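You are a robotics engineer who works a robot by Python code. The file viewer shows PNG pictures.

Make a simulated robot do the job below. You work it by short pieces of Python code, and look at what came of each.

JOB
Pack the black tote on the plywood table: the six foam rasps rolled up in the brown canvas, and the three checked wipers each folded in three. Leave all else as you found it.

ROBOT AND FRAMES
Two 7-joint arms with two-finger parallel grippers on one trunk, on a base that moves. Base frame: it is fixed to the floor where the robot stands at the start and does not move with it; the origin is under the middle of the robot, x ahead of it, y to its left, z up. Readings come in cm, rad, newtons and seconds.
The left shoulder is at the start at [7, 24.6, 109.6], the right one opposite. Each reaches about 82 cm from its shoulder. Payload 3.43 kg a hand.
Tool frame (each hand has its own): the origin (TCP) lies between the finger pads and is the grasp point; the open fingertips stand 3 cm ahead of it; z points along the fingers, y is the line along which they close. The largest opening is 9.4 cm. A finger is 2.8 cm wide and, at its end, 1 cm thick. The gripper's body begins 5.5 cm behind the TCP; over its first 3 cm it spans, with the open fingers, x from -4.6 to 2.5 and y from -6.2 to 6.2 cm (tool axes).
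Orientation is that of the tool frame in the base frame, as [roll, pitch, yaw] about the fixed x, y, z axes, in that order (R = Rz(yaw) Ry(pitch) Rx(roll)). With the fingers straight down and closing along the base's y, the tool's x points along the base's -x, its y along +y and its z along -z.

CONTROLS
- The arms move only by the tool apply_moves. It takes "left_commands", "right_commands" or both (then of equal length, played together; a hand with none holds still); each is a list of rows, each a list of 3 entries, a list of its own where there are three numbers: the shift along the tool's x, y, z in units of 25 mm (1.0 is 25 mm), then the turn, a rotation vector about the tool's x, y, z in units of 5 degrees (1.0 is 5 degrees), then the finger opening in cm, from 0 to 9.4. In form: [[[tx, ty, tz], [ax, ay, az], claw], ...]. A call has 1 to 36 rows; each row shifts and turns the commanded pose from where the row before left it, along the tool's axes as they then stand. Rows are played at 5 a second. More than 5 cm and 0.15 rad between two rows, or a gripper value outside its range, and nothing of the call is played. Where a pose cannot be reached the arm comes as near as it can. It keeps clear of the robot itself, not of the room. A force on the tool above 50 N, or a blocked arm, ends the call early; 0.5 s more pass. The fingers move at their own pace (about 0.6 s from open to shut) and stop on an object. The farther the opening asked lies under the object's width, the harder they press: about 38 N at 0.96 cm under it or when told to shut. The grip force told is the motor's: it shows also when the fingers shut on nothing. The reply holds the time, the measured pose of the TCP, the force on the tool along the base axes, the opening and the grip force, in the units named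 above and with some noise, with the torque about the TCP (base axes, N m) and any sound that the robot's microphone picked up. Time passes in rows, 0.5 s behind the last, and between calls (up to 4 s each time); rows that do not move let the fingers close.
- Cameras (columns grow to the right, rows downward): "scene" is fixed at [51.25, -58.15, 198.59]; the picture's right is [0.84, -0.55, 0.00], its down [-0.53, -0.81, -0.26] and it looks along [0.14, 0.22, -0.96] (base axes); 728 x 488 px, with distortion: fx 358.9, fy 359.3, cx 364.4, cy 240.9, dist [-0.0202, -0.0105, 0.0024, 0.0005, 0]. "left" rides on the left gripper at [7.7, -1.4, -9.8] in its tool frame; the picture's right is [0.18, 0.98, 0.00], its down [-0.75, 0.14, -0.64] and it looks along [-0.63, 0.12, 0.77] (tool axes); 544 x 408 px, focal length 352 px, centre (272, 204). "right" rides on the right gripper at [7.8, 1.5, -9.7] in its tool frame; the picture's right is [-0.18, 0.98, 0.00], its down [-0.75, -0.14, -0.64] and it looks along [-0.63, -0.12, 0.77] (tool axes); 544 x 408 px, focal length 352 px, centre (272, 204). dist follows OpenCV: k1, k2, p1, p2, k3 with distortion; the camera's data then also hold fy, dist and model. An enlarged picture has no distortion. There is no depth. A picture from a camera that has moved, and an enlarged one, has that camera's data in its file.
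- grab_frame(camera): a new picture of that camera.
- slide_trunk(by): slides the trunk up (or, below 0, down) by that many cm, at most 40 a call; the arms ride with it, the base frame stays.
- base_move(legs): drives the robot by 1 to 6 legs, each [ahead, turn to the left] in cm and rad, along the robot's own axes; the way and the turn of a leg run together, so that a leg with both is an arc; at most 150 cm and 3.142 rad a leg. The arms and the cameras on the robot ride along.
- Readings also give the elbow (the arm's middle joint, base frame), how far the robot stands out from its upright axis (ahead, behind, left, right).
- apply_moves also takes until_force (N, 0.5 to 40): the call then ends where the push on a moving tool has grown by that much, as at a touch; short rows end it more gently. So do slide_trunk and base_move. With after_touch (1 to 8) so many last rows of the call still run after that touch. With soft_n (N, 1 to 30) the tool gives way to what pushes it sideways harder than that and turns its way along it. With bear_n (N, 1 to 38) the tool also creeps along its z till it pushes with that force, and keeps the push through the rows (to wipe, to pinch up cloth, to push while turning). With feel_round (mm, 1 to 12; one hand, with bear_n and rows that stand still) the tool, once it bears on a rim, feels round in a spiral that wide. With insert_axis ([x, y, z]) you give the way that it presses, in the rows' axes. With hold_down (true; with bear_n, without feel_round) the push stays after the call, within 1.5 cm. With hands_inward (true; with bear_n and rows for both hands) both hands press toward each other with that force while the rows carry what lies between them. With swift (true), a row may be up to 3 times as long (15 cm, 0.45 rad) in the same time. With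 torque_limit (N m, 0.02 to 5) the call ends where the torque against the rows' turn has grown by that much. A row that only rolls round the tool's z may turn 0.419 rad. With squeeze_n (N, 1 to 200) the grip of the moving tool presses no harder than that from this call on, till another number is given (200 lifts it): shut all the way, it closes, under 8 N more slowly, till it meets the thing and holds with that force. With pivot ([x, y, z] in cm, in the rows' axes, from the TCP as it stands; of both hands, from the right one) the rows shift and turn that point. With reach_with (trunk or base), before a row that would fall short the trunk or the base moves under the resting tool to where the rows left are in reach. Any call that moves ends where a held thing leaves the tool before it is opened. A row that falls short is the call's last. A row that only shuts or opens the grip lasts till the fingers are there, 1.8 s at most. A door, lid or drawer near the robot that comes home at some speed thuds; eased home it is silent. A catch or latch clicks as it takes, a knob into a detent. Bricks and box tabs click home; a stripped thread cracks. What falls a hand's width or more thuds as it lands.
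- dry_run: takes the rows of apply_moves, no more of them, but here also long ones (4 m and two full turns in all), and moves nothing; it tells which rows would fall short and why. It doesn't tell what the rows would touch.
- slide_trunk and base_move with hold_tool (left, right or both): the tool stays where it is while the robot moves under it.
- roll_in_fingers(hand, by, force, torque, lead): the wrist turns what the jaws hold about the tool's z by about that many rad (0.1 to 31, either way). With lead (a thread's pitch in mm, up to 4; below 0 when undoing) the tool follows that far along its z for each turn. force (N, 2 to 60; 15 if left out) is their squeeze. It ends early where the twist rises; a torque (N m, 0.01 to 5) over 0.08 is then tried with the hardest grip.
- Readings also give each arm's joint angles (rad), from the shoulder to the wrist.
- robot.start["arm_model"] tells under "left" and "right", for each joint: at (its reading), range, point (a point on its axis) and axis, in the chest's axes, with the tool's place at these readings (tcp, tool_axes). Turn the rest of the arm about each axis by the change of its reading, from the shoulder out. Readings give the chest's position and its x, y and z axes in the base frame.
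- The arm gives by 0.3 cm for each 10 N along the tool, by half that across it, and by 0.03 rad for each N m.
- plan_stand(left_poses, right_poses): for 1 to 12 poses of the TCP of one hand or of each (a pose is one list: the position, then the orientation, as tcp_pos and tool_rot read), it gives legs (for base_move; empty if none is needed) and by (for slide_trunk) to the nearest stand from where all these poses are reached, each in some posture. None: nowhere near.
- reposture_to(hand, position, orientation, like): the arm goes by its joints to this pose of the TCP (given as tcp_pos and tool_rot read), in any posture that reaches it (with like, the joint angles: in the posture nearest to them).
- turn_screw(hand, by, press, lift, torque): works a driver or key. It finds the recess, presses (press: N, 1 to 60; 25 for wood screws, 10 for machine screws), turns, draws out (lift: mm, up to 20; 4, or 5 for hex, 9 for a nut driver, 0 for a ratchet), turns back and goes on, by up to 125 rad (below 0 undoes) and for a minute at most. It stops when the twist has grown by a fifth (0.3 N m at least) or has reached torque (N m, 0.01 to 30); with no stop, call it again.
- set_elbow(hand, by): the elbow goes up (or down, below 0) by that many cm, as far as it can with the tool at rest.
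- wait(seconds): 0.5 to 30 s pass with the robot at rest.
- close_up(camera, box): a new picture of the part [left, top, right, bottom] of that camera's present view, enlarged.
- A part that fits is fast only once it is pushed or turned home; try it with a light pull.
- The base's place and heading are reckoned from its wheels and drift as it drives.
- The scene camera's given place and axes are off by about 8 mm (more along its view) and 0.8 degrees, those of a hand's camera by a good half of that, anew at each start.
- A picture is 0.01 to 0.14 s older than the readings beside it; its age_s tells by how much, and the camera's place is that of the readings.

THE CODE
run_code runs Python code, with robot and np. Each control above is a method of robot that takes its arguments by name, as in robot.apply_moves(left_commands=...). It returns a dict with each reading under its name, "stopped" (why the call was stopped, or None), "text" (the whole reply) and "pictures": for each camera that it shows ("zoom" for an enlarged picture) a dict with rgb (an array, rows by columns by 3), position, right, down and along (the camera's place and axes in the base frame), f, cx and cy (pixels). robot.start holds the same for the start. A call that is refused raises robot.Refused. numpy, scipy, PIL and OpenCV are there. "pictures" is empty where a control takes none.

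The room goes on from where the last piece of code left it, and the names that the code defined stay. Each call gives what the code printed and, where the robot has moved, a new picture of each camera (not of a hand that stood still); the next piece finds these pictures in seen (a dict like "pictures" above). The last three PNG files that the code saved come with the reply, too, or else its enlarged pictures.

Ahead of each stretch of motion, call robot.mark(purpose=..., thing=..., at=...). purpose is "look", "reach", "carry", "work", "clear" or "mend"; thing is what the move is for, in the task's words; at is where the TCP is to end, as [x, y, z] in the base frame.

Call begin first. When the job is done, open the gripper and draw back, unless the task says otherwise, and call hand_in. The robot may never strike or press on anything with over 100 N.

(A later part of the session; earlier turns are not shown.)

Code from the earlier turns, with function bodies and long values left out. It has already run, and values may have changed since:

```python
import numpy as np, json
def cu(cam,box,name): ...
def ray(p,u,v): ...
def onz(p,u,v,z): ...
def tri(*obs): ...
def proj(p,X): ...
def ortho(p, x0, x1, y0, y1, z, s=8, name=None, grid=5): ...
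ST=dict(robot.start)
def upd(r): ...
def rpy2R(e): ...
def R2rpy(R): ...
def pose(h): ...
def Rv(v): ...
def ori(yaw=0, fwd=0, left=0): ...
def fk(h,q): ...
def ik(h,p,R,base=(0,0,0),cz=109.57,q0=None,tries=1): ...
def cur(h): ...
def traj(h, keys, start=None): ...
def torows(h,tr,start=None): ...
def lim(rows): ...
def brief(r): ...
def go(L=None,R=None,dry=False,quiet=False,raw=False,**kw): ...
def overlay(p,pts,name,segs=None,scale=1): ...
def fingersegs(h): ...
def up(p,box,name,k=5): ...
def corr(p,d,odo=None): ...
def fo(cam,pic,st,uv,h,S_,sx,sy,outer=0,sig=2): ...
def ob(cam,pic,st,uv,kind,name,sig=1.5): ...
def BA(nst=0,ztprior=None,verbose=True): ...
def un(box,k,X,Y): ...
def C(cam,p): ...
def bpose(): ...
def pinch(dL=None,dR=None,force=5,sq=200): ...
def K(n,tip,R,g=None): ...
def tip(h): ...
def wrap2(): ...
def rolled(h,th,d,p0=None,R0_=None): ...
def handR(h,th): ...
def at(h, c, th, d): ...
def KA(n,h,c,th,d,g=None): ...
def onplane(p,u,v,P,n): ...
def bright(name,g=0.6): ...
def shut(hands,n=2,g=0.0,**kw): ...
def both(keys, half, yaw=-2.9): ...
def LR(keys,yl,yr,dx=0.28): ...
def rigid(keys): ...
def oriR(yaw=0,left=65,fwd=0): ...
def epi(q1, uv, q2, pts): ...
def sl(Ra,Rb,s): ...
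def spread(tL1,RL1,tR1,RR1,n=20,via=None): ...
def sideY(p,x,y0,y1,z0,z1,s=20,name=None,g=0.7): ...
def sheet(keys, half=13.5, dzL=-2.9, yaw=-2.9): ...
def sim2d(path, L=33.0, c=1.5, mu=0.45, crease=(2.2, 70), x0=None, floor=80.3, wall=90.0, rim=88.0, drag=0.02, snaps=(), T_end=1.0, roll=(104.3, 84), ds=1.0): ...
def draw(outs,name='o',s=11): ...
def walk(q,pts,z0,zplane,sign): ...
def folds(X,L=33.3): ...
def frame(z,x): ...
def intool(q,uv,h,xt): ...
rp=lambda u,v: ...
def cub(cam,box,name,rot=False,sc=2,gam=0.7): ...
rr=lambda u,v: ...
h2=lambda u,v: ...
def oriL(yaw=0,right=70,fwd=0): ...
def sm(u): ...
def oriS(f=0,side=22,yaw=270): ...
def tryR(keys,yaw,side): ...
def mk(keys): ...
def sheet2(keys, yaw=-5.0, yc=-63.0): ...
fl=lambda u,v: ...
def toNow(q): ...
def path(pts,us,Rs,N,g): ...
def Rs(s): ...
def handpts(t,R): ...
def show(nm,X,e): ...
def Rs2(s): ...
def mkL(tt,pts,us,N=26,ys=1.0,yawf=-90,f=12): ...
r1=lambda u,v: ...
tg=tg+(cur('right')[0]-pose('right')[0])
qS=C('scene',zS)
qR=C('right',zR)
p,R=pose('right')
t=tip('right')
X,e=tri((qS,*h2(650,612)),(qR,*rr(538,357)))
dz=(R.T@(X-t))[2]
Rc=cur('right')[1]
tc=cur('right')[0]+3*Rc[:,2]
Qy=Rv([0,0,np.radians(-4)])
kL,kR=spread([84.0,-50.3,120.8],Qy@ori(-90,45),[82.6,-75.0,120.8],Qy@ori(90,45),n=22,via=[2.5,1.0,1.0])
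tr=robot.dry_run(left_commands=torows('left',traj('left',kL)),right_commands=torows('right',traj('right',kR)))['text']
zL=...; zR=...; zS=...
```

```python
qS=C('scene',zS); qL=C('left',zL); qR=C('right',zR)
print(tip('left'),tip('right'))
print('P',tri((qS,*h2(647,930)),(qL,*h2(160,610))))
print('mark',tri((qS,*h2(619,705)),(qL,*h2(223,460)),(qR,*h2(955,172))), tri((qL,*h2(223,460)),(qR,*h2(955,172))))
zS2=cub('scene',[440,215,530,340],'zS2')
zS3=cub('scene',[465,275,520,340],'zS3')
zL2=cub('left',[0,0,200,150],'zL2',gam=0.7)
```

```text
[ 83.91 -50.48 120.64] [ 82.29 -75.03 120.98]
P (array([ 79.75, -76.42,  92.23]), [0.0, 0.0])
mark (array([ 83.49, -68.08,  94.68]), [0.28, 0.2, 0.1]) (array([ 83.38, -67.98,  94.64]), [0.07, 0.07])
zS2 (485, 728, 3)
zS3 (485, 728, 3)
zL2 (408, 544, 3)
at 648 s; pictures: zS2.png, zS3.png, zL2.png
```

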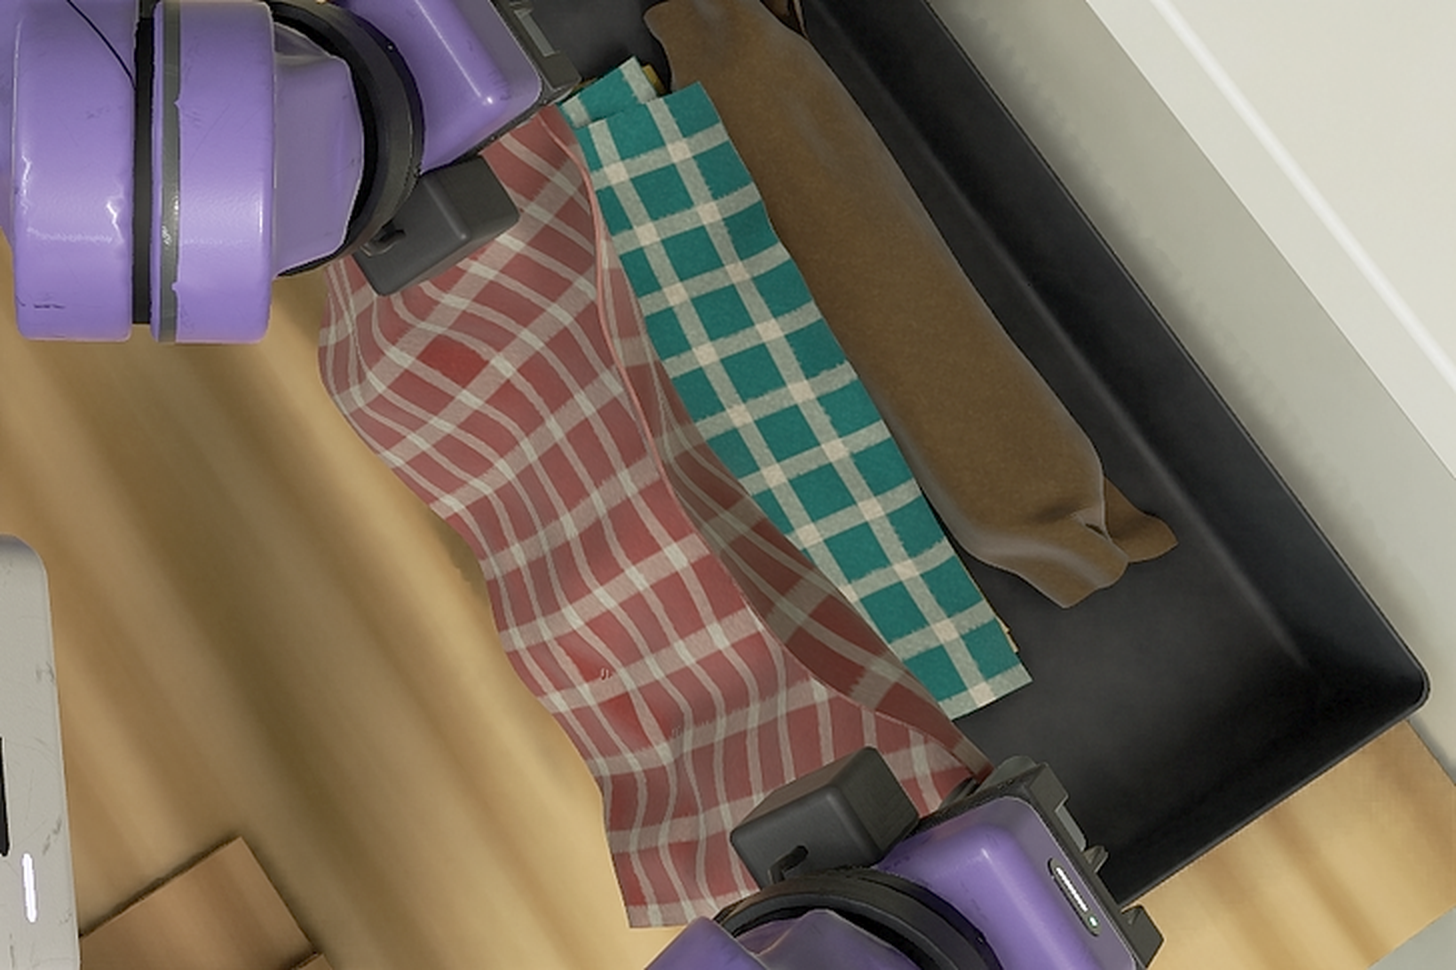

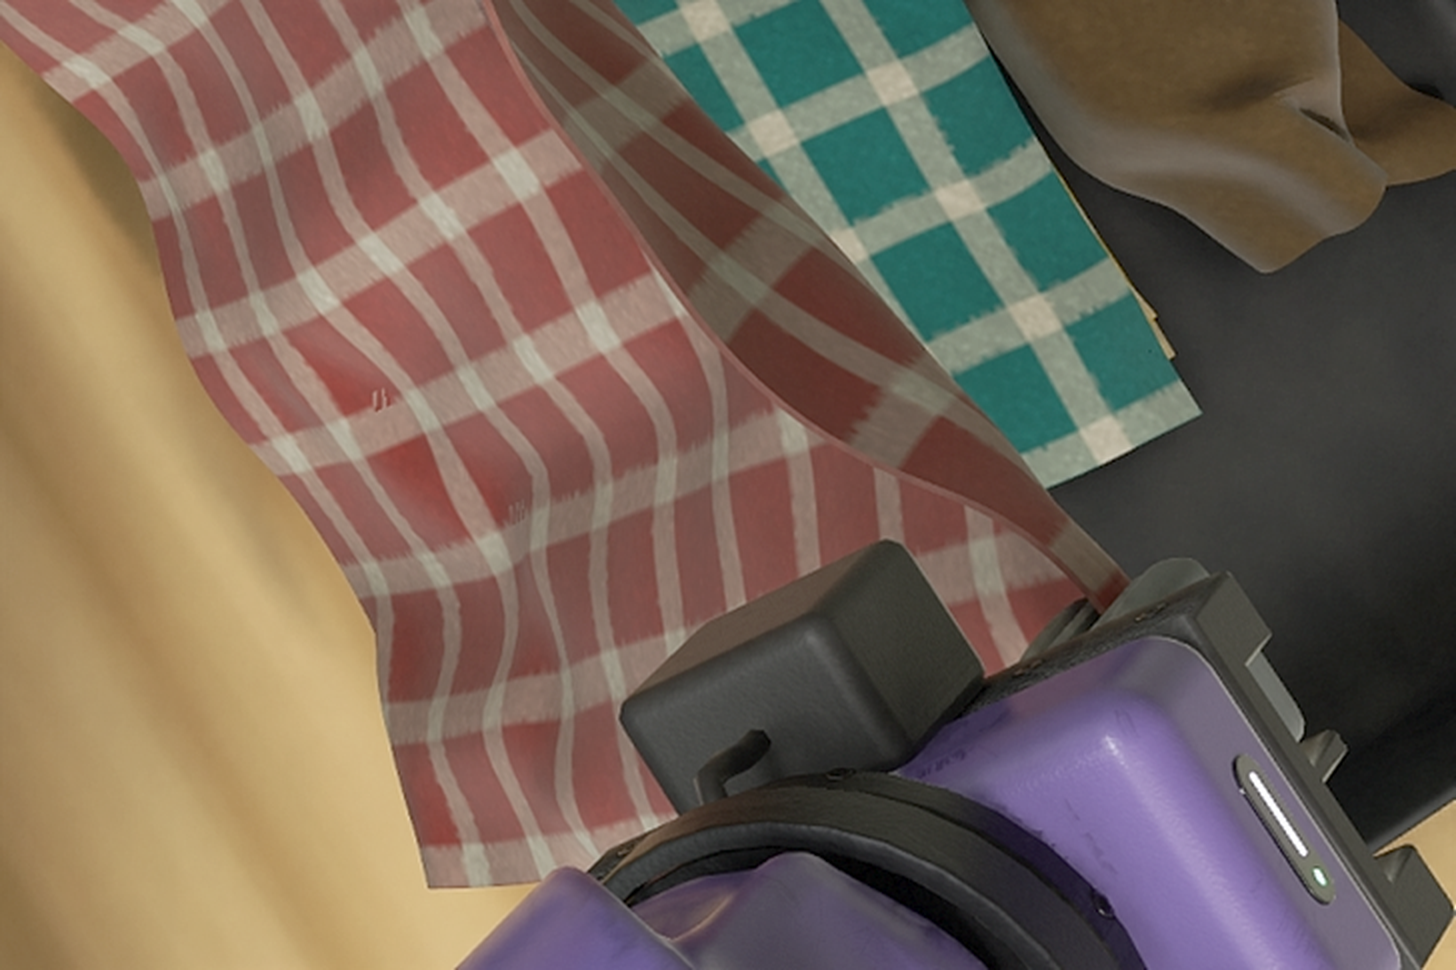

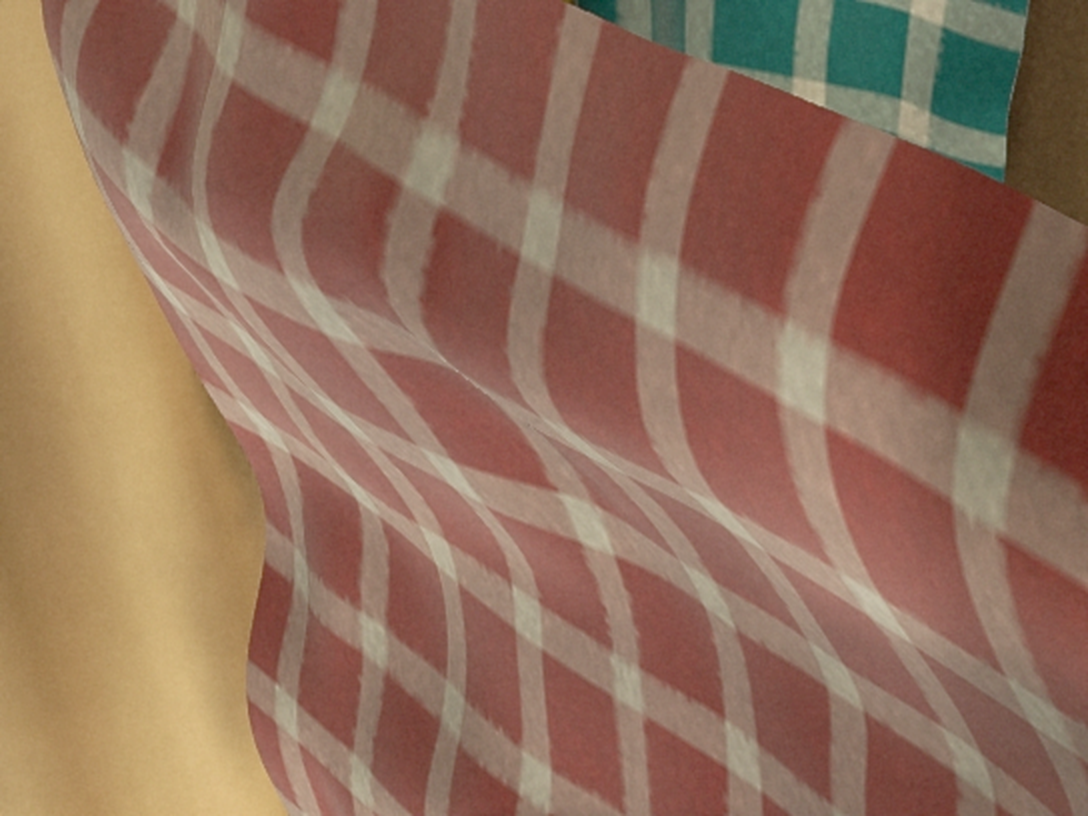

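```python
qS3=C('scene',zS3)
for nm,a,b in [('4/11',(290,455),(1038,115)),('4/10',(340,435),(995,140)),('4/9',(420,410),(935,170)),('4/8',(483,385),(888,205)),('4/7',(540,360),(838,240)),('5/11',(197,335),(1017,197)),('5/10',(258,315),(980,222)),('5/9',(318,290),(935,255)),('5/8',(382,255),(880,295)),('5/7',(440,210),(825,338)),('5/6',(518,175),(760,382))]:
    X,e=tri((qS3,*h2(*a)),(qR,*h2(*b))); print(nm,X.round(2),e)
poly=[h2(*a) for a in [(560,100),(590,180),(600,290),(625,385),(660,470),(710,545),(780,650),(850,700),(930,725),(990,775)]]
```

```text
4/11 [ 82.59 -68.4   90.72] [0.1, 0.1]
4/10 [ 82.99 -68.42  93.08] [0.06, 0.06]
4/9 [ 83.59 -68.61  96.22] [0.08, 0.08]
4/8 [ 83.87 -68.61  99.05] [0.16, 0.16]
4/7 [ 84.17 -68.58 101.57] [0.16, 0.16]
5/11 [ 82.76 -65.51  90.22] [0.03, 0.03]
5/10 [ 83.09 -65.7   92.98] [0.08, 0.08]
5/9 [ 83.41 -65.76  95.91] [0.12, 0.12]
5/8 [ 83.85 -65.7   98.92] [0.13, 0.13]
5/7 [ 84.34 -65.46 101.57] [0.16, 0.16]
5/6 [ 84.8  -65.51 104.69] [0.16, 0.16]
at 648 s; pictures: none, as the robot has not moved
```

```python
def sheet3(keys,yaw=-6.0,yc=-63.4):
    # rows, x, z, lean, dxR, half[, grip]
    Qz=Rv([0,0,np.radians(yaw)]); kL=[];kR=[]
    for k in keys:
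        n,x,z,f,dx,hf=k[:6]; g=k[6] if len(k)>6 else None
        c=np.array([x,yc,z])
        kL.append(K(n,c+Qz@np.array([0,hf,0]),Qz@ori(-90,f),g)); kR.append(K(n,c+Qz@np.array([dx,-hf,0]),Qz@ori(90,f),g))
    return kL,kR
kL,kR=sheet3([(3,85.5,121.6,47,0.9,12.5),(6,92.0,121.6,52,1.2,12.7),(2,92.9,120.4,52,1.2,12.7),(4,92.9,115.2,51,1.2,12.7)])
go(L=kL,R=kR,dry=True)
robot.mark(purpose='carry',thing='red checked wiper',at=[91.9,-50.6,117.1])
r=go(L=kL,R=kR)
zS=cub('scene',[420,195,570,345],'zS')
zL=cub('left',[0,0,400,300],'zL',gam=0.7)
zR=cub('right',[144,0,544,300],'zR')
```

```text
{'left_commands': array([1.6 , 0.02]), 'right_commands': array([1.6 , 0.02])} 15 every row is in reach
t 651.5 stopped: None
  left [91.8, -50.68, 116.92] [2.248, 0.0, 1.468] F [1.2, -2.1, 1.2] w 0.18 38.0 q [1.955, 0.567, 1.796, 2.039, -1.299, -2.014, 0.445]
  right [90.1, -75.93, 117.16] [-2.25, -0.002, -1.674] F [0.8, 1.1, -0.7] w 0.18 38.0 q [2.367, 1.1, 1.414, 2.253, -1.232, -1.772, 0.202]
  ["left joints allow a turn about the tool's z of: [3.665, -2.618]", "right joints allow a turn about the tool's z of: [2.793, -3.316]"]
zS (485, 728, 3)
zL (408, 544, 3)
zR (408, 544, 3)
at 652 s; pictures: scene, right, left, zS.png, zL.png, zR.png
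```

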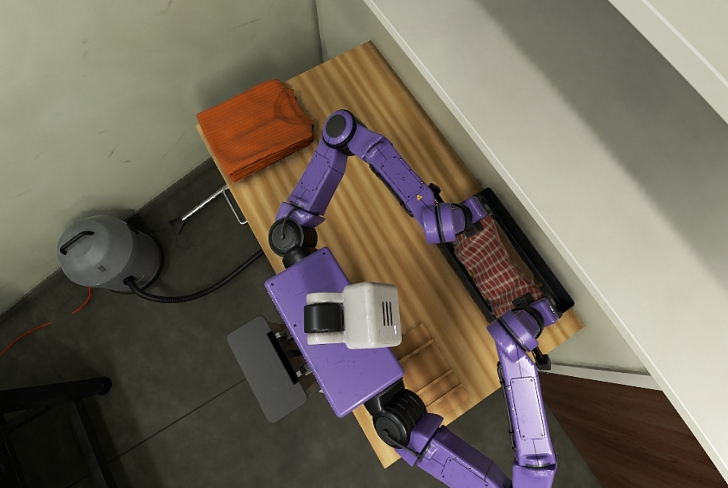

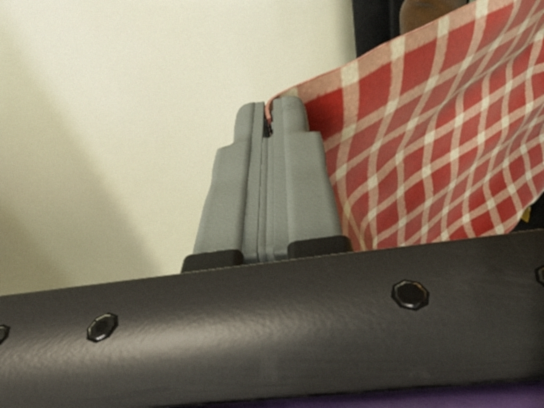

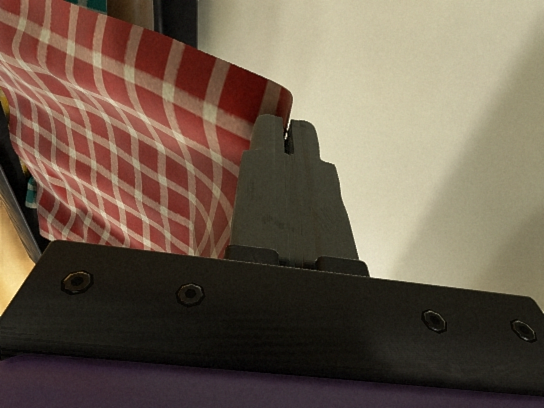

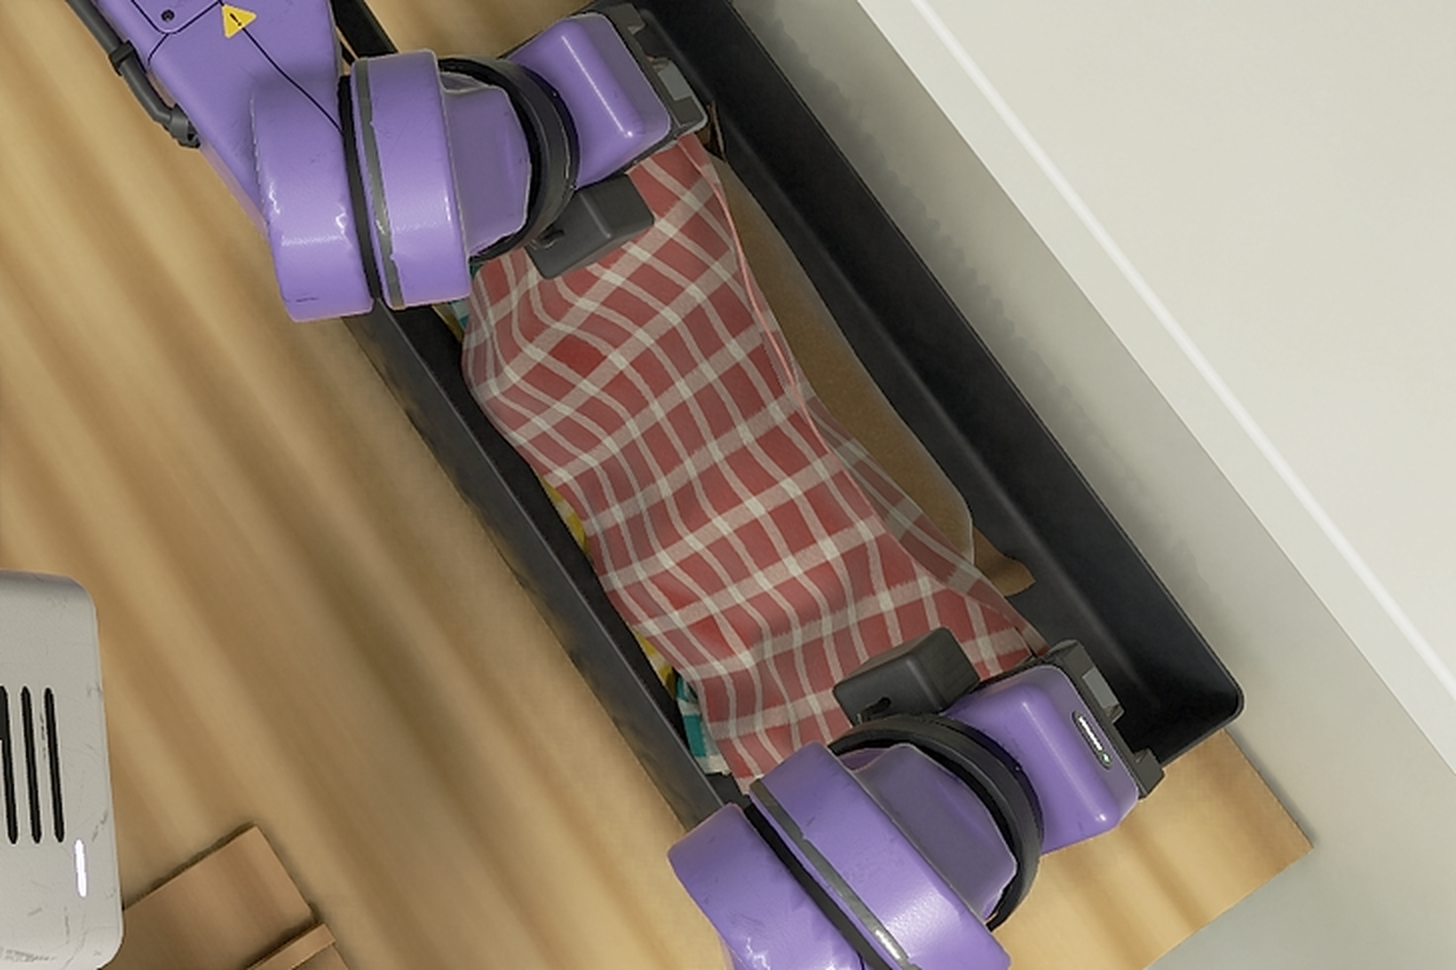

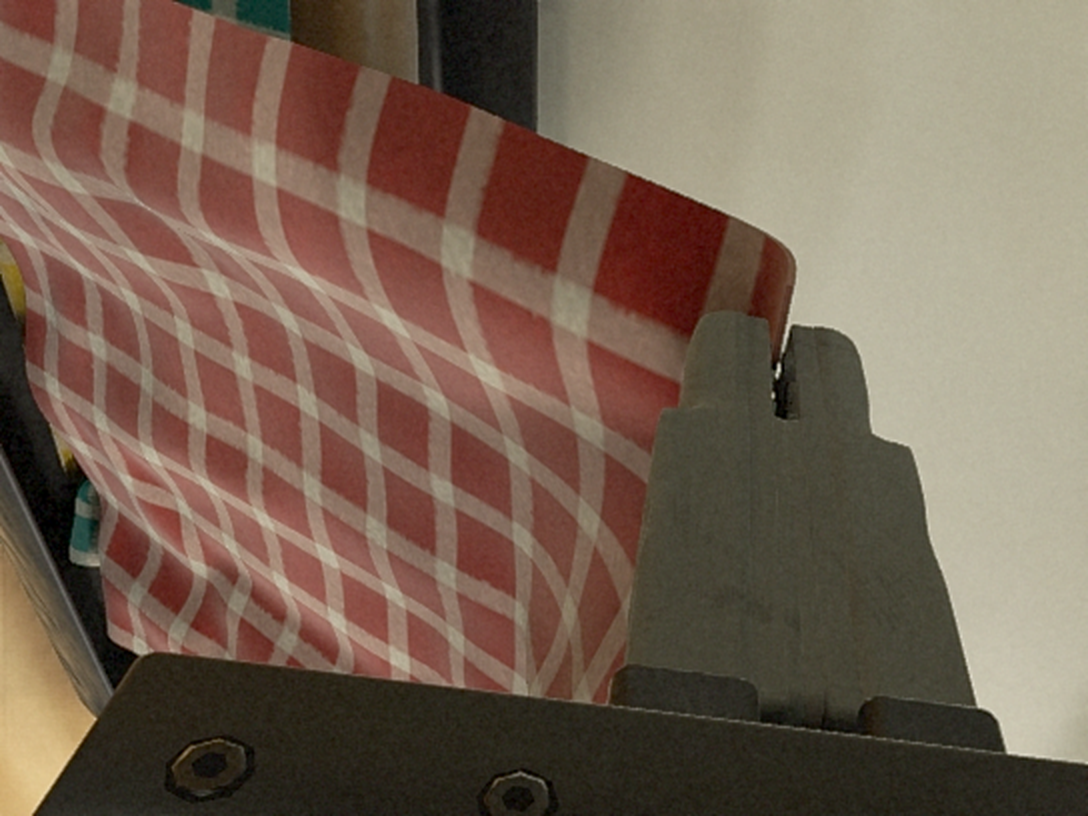

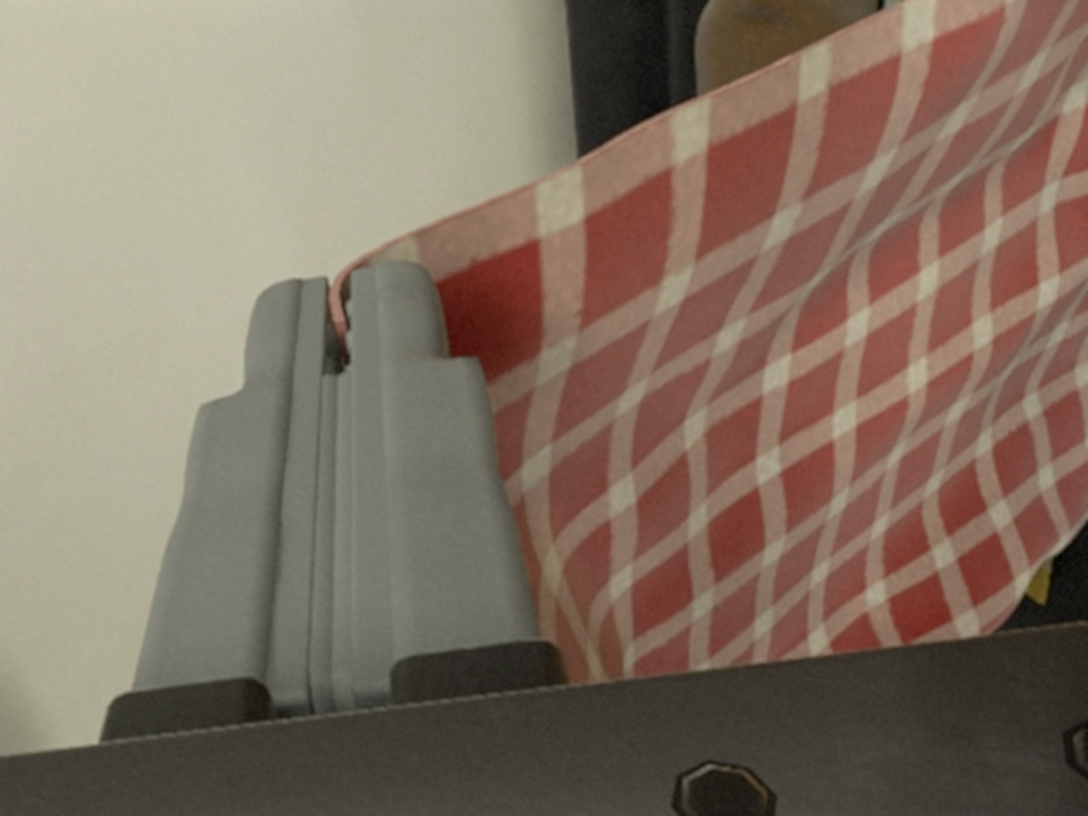

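```python
zS2=cub('scene',[455,225,515,285],'zS2')
zL2=cub('left',[0,0,120,160],'zL2',gam=0.7)
zR2=cub('right',[420,90,544,250],'zR2')
qS=C('scene',zS); qL=C('left',zL); qR=C('right',zR)
print('P',tri((qS,*h2(738,795)),(qL,*h2(108,635))))
```

```text
zS2 (485, 728, 3)
zL2 (408, 544, 3)
zR2 (408, 544, 3)
P (array([ 90.18, -77.54,  85.99]), [0.27, 0.27])
at 652 s; pictures: zS2.png, zL2.png, zR2.png
```

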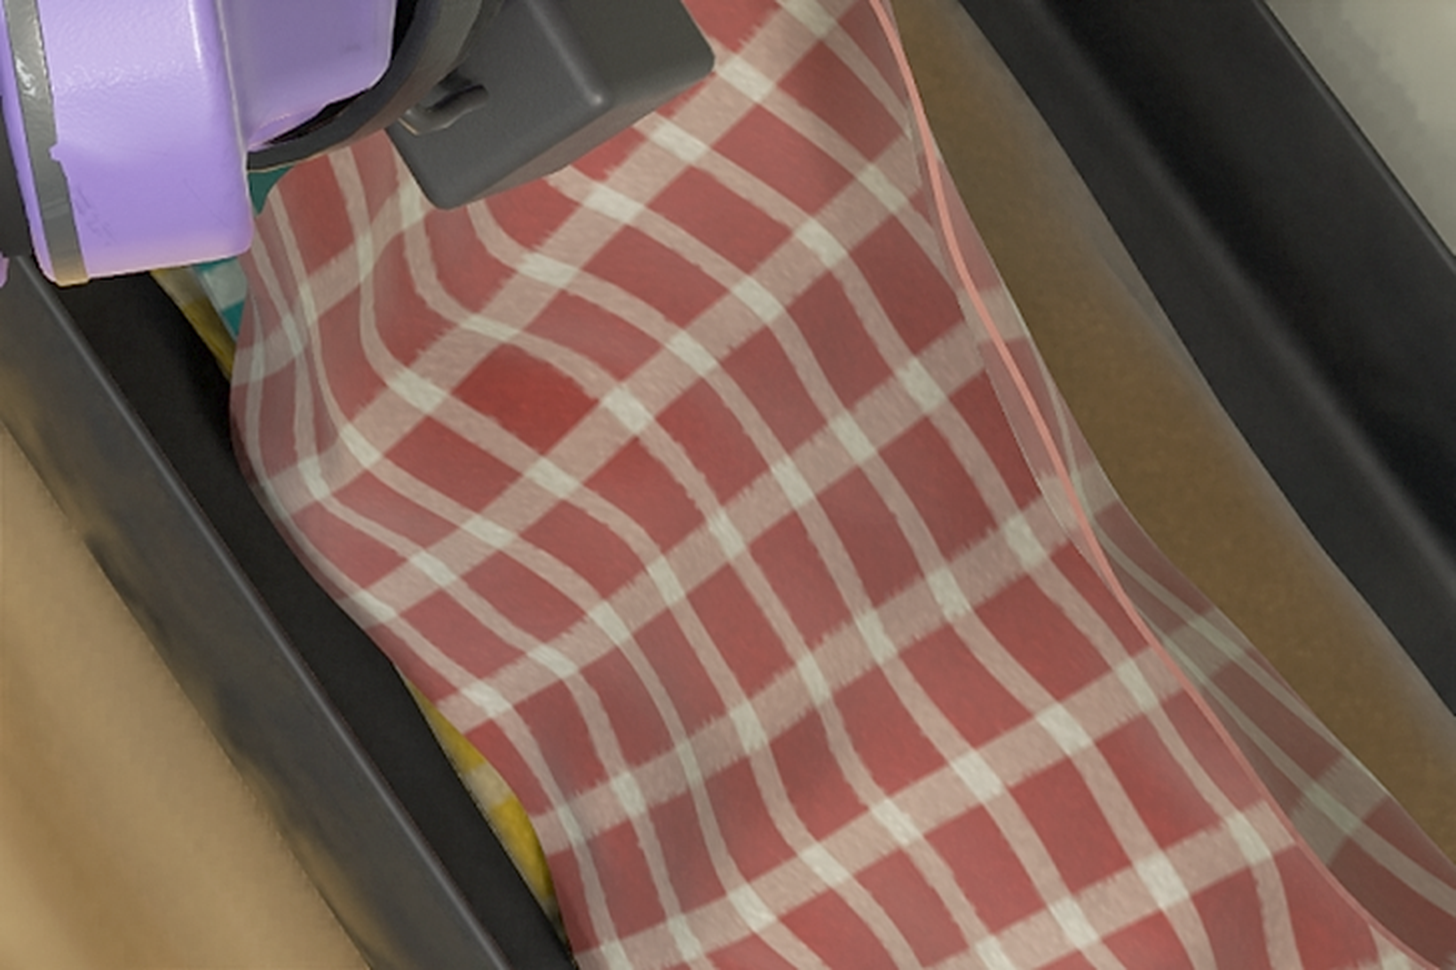

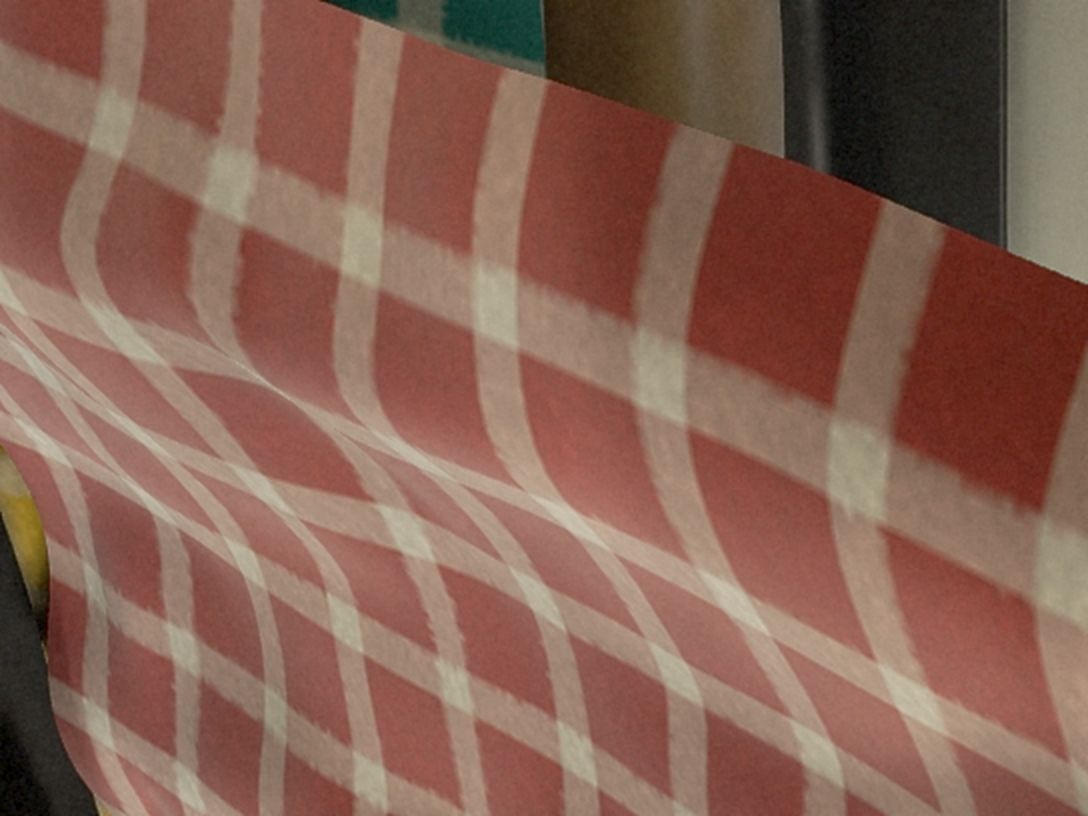

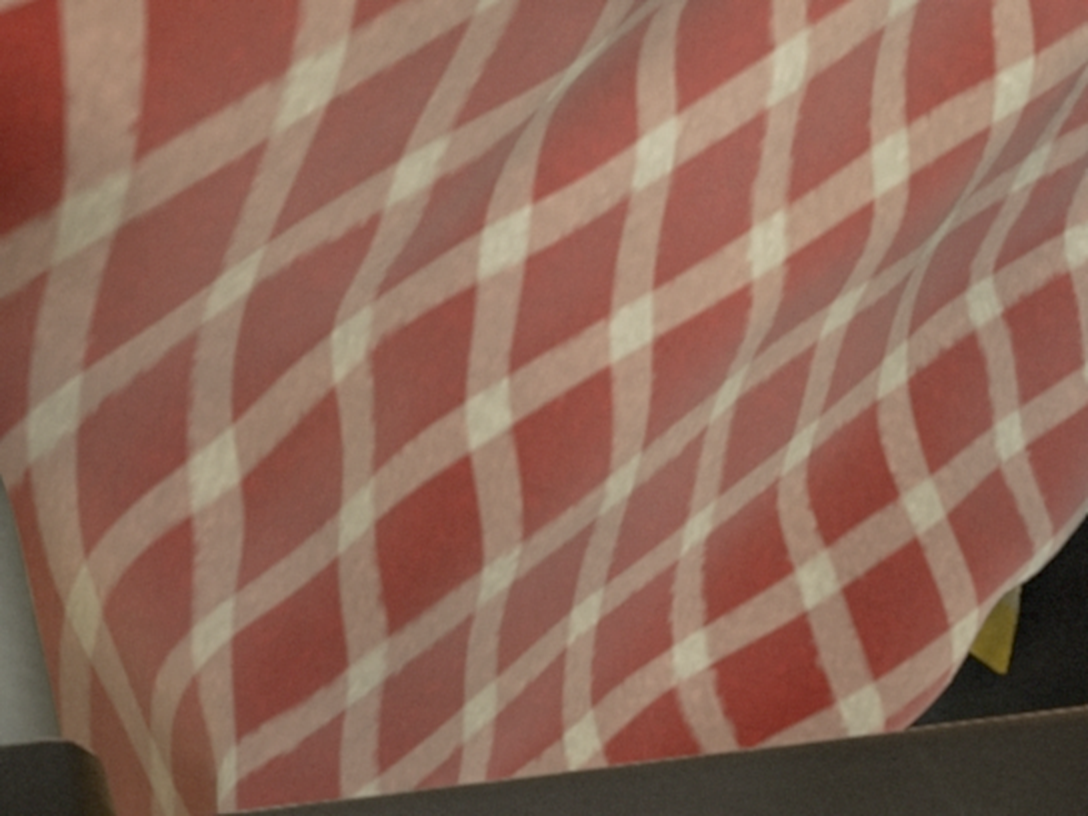

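```python
kL,kR=sheet3([(3,94.6,114.1,51,1.2,12.7),(4,98.2,112.8,50,1.1,12.7),(3,100.0,110.5,48,1.0,12.7)])
robot.mark(purpose='work',thing='red checked wiper, fold in three in the tote',at=[104.5,-50.5,87.3])
r=go(L=kL,R=kR)
zS=cub('scene',[420,195,570,345],'zS')
zL=cub('left',[0,0,400,300],'zL',gam=0.7)
zR=cub('right',[144,0,544,300],'zR')
```

```text
t 654.5 stopped: None
  left [99.03, -50.74, 112.29] [2.297, -0.004, 1.47] F [0.8, -1.7, 1.3] w 0.18 38.0 q [1.789, 0.525, 1.775, 1.857, -1.504, -1.871, 0.241]
  right [97.15, -75.92, 112.61] [-2.309, 0.0, -1.674] F [0.2, 0.6, -0.3] w 0.18 38.3 q [2.222, 0.993, 1.337, 2.07, -1.403, -1.595, 0.093]
  ["left joints allow a turn about the tool's z of: [3.142, -2.793]", "right joints allow a turn about the tool's z of: [2.967, -3.142]"]
zS (485, 728, 3)
zL (408, 544, 3)
zR (408, 544, 3)
at 655 s; pictures: scene, right, left, zS.png, zL.png, zR.png
```

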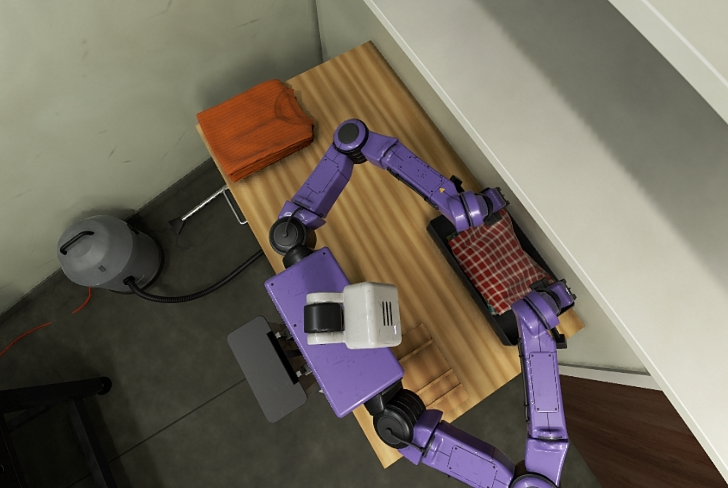

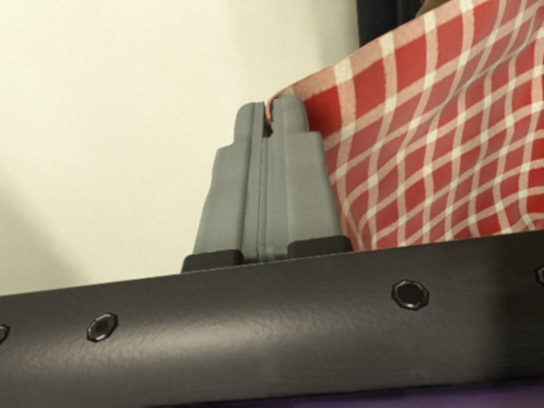

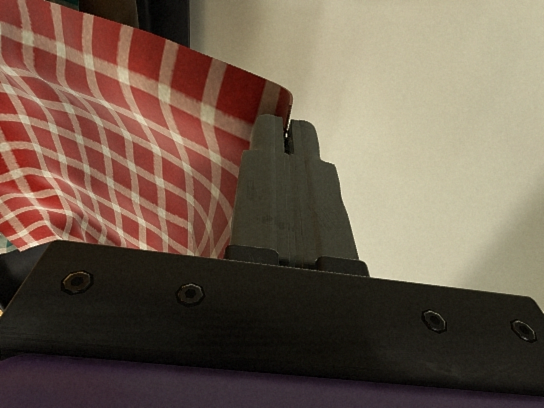

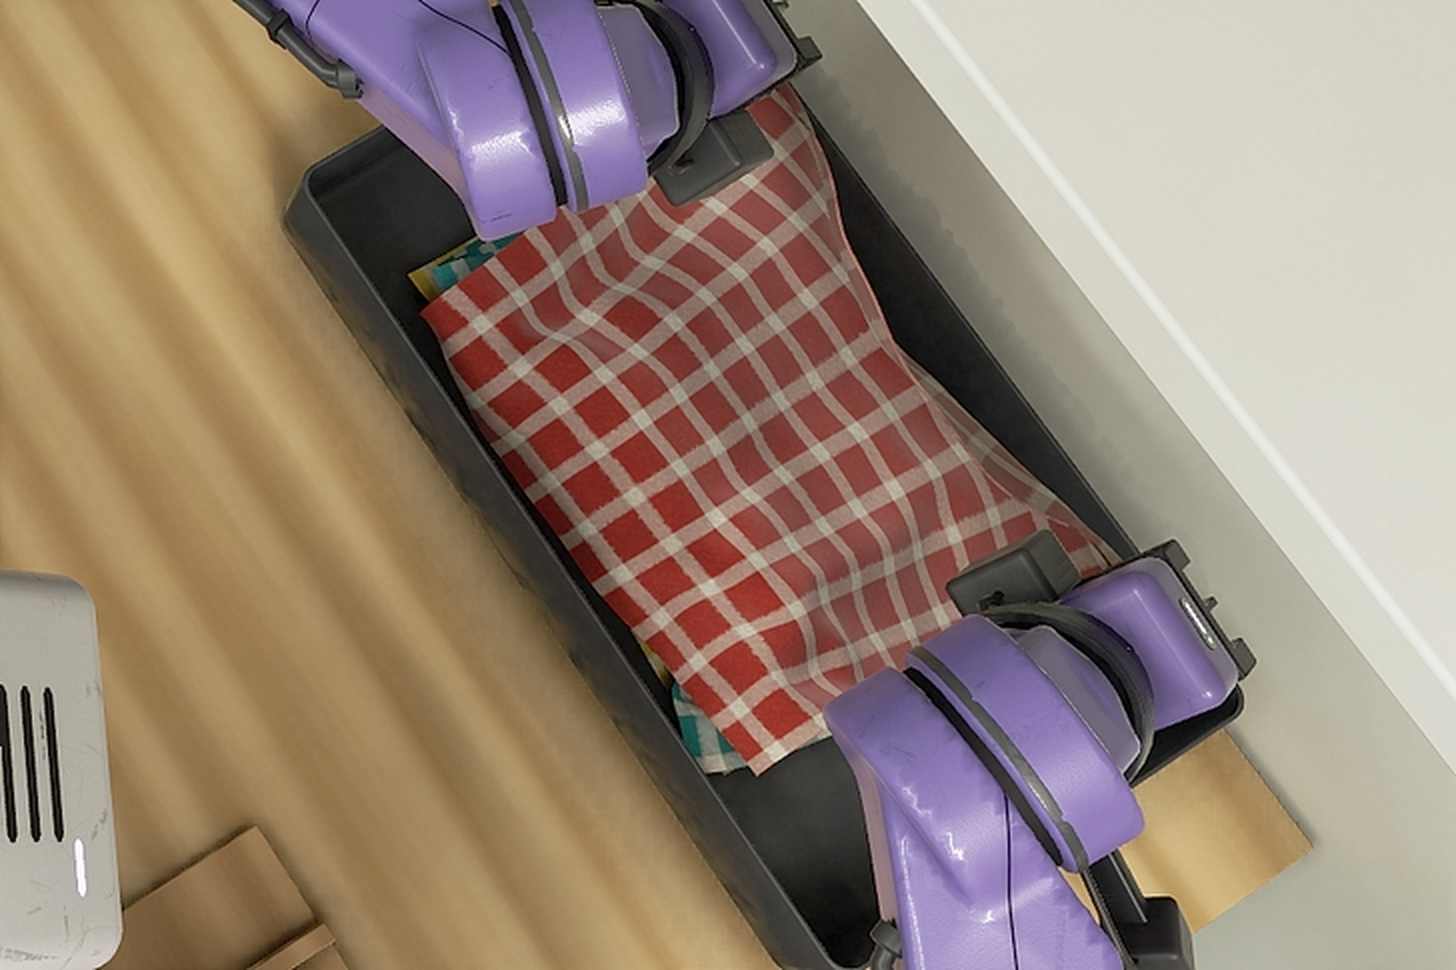

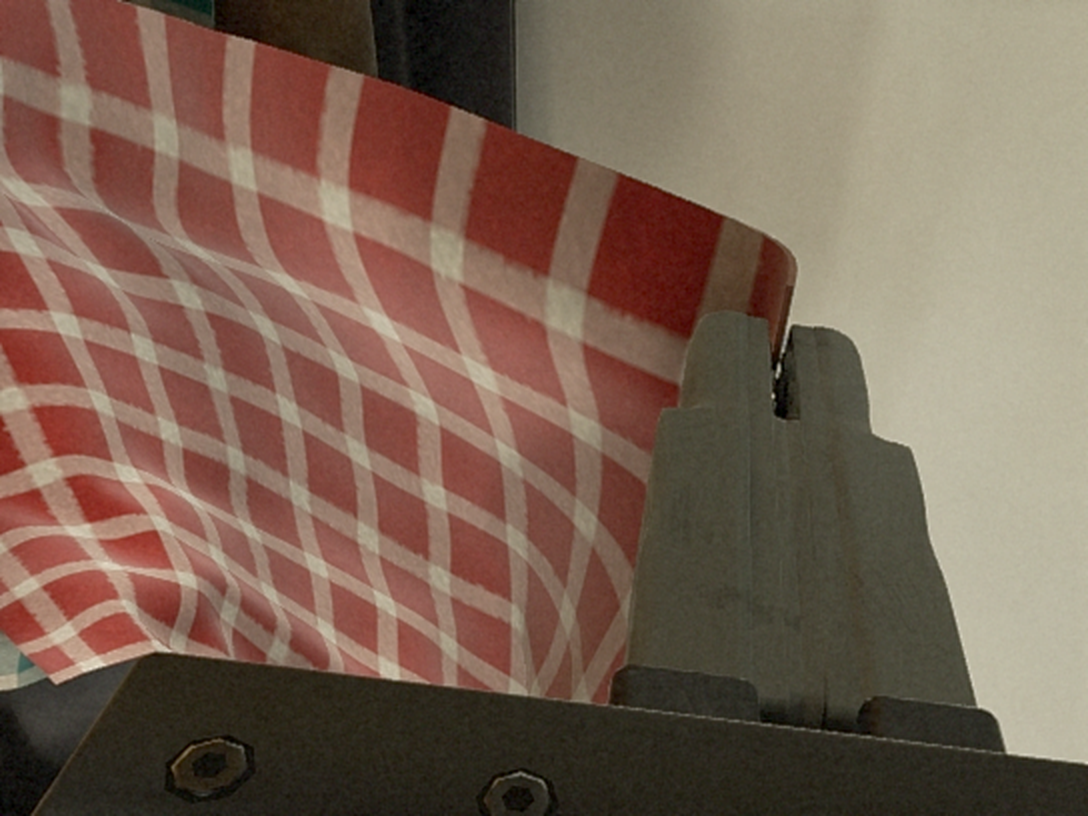

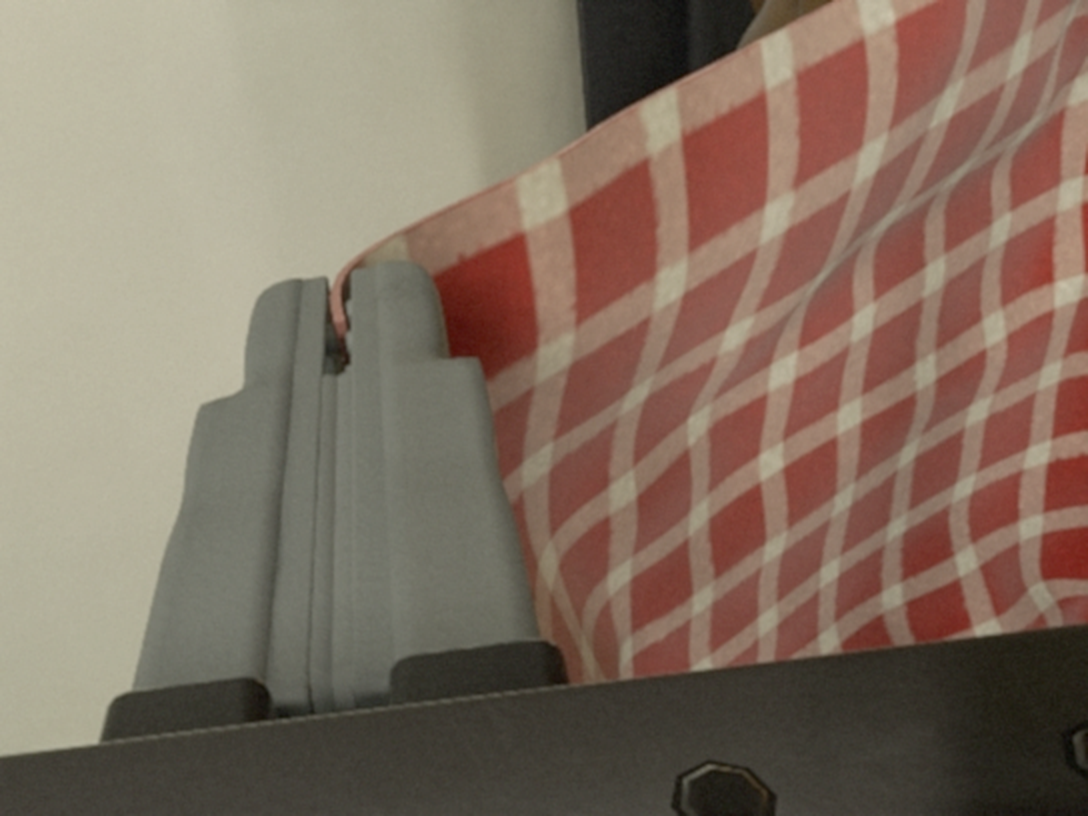

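```python
qS=C('scene',zS); qL=C('left',zL); qR=C('right',zR)
Qf=Rv([0,0,np.radians(6)]); fr=lambda X:(Qf@(X-[0,-63.4,0])).round(1)
print('edge',[fr(onz(qS,*h2(*uv),82.3)).tolist() for uv in [(420,315),(445,360),(470,410),(527,495),(590,580),(645,645),(700,710),(757,775)]])
print('s1',[fr(onz(qS,*h2(*uv),82.8)).tolist() for uv in [(437,300),(465,338),(485,398),(512,442),(547,483),(580,532),(618,577),(655,622),(695,665),(730,715),(772,758)]])
print('s2',[fr(onz(qS,*h2(*uv),83.3)).tolist() for uv in [(482,325),(520,365),(560,405),(598,450),(635,497),(670,540),(705,582),(742,630),(770,685)]])
print('P',fr(tri((qS,*h2(757,775)),(qL,*h2(55,685)))[0]))
zS2=cub('scene',[445,225,515,290],'zS2')
```

```text
edge [[91.5, 23.1, 82.3], [91.4, 20.5, 82.3], [91.1, 17.6, 82.3], [91.4, 12.5, 82.3], [92.0, 7.3, 82.3], [92.7, 3.2, 82.3], [93.4, -0.8, 82.3], [94.2, -4.8, 82.3]]
s1 [[92.5, 23.4, 82.8], [92.7, 20.9, 82.8], [92.0, 17.8, 82.8], [92.0, 15.1, 82.8], [92.5, 12.5, 82.8], [92.6, 9.6, 82.8], [93.1, 6.8, 82.8], [93.6, 4.0, 82.8], [94.2, 1.2, 82.8], [94.4, -1.6, 82.8], [95.1, -4.4, 82.8]]
s2 [[93.7, 21.1, 83.3], [94.3, 18.4, 83.3], [95.0, 15.6, 83.3], [95.5, 12.7, 83.3], [95.9, 9.8, 83.3], [96.3, 7.1, 83.3], [96.7, 4.5, 83.3], [97.0, 1.7, 83.3], [96.8, -1.3, 83.3]]
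P [94.2 -4.8 81.9]
zS2 (485, 728, 3)
at 655 s; pictures: zS2.png
```

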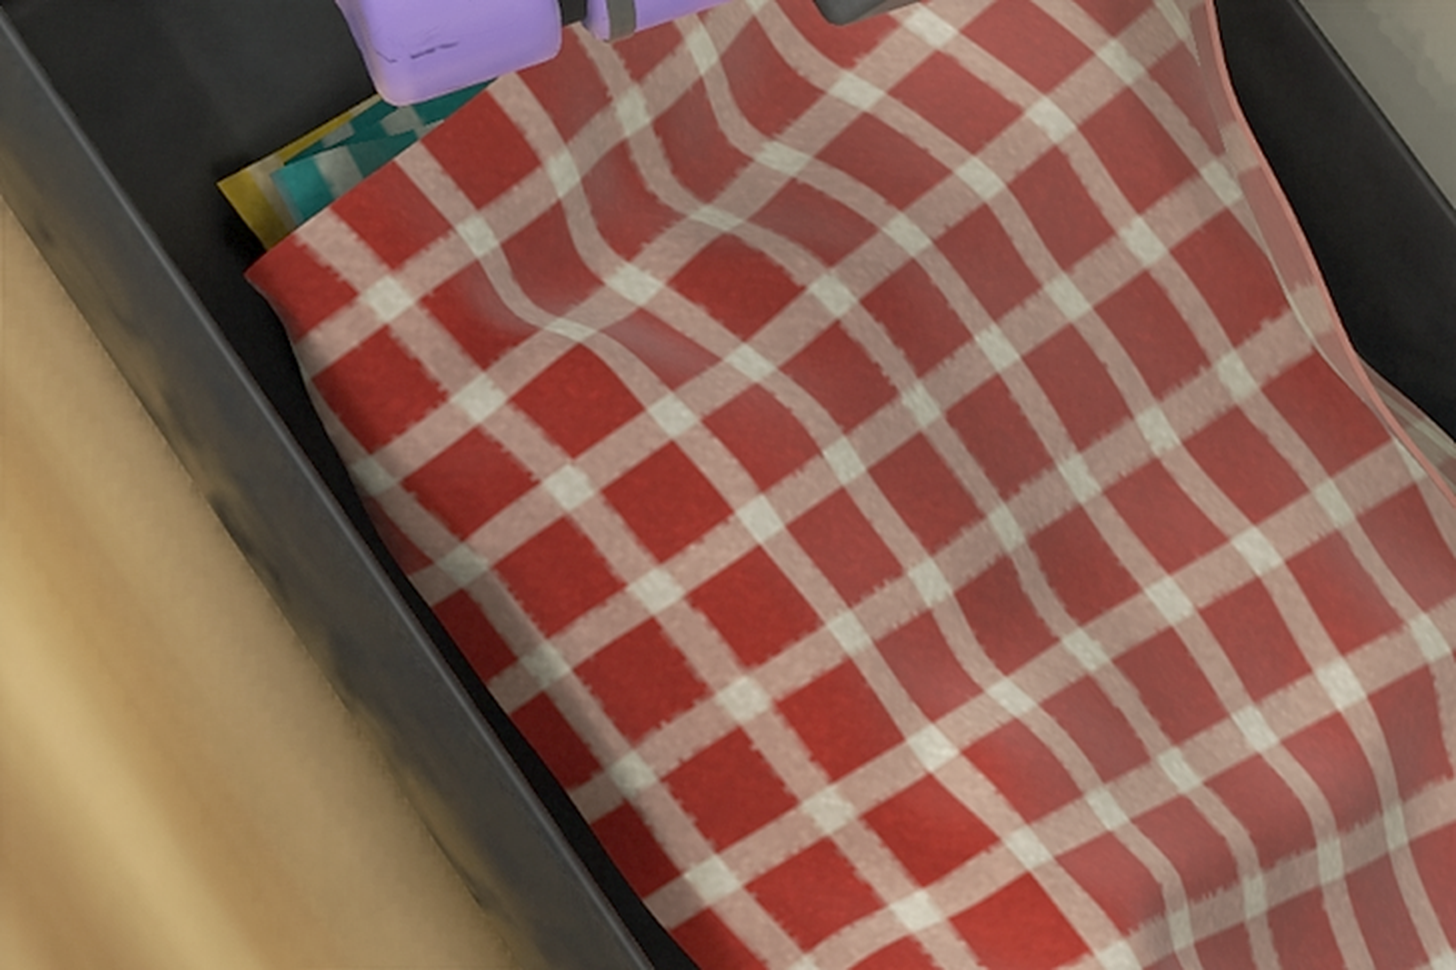

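```python
def sheet4(keys,yaw=-6.0,yc=-63.4,hf=12.7):
    # rows, xL, zL, xR, zR, lean[, grip]
    Qz=Rv([0,0,np.radians(yaw)]); kL=[];kR=[]
    for k in keys:
        n,xl,zl,xr,zr,f=k[:6]; g=k[6] if len(k)>6 else None; xm=(xl+xr)/2; c=np.array([xm,yc,0])
        h=np.sqrt(hf**2-((xl-xr)/2)**2-((zl-zr)/2)**2)
        kL.append(K(n,c+Qz@np.array([xl-xm,h,zl]),Qz@ori(-90,f),g)); kR.append(K(n,c+Qz@np.array([xr-xm,-h,zr]),Qz@ori(90,f),g))
    return kL,kR
kL,kR=sheet4([(5,102.4,111.7,101.7,110.8,47)])
robot.mark(purpose='mend',thing='red checked wiper, hooked edge',at=[101.5,-50.7,113.7])
r=go(L=kL,R=kR)
zS=cub('scene',[440,210,550,325],'zS')
zL=cub('left',[0,0,400,300],'zL',gam=0.7)
```

```text
t 656.6 stopped: None
  left [101.45, -50.73, 113.56] [2.316, 0.0, 1.47] F [0.6, -2.1, 0.6] w 0.18 37.9 q [1.801, 0.489, 1.785, 1.737, -1.494, -1.84, 0.148]
  right [97.9, -75.74, 112.92] [-2.318, 0.003, -1.674] F [0.2, 0.8, -0.8] w 0.18 37.9 q [2.199, 0.972, 1.361, 2.032, -1.391, -1.602, 0.077]
  ["left joints allow a turn about the tool's z of: [3.142, -2.793]", "right joints allow a turn about the tool's z of: [2.967, -2.967]"]
zS (485, 728, 3)
zL (408, 544, 3)
at 657 s; pictures: scene, right, left, zS.png, zL.png
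```

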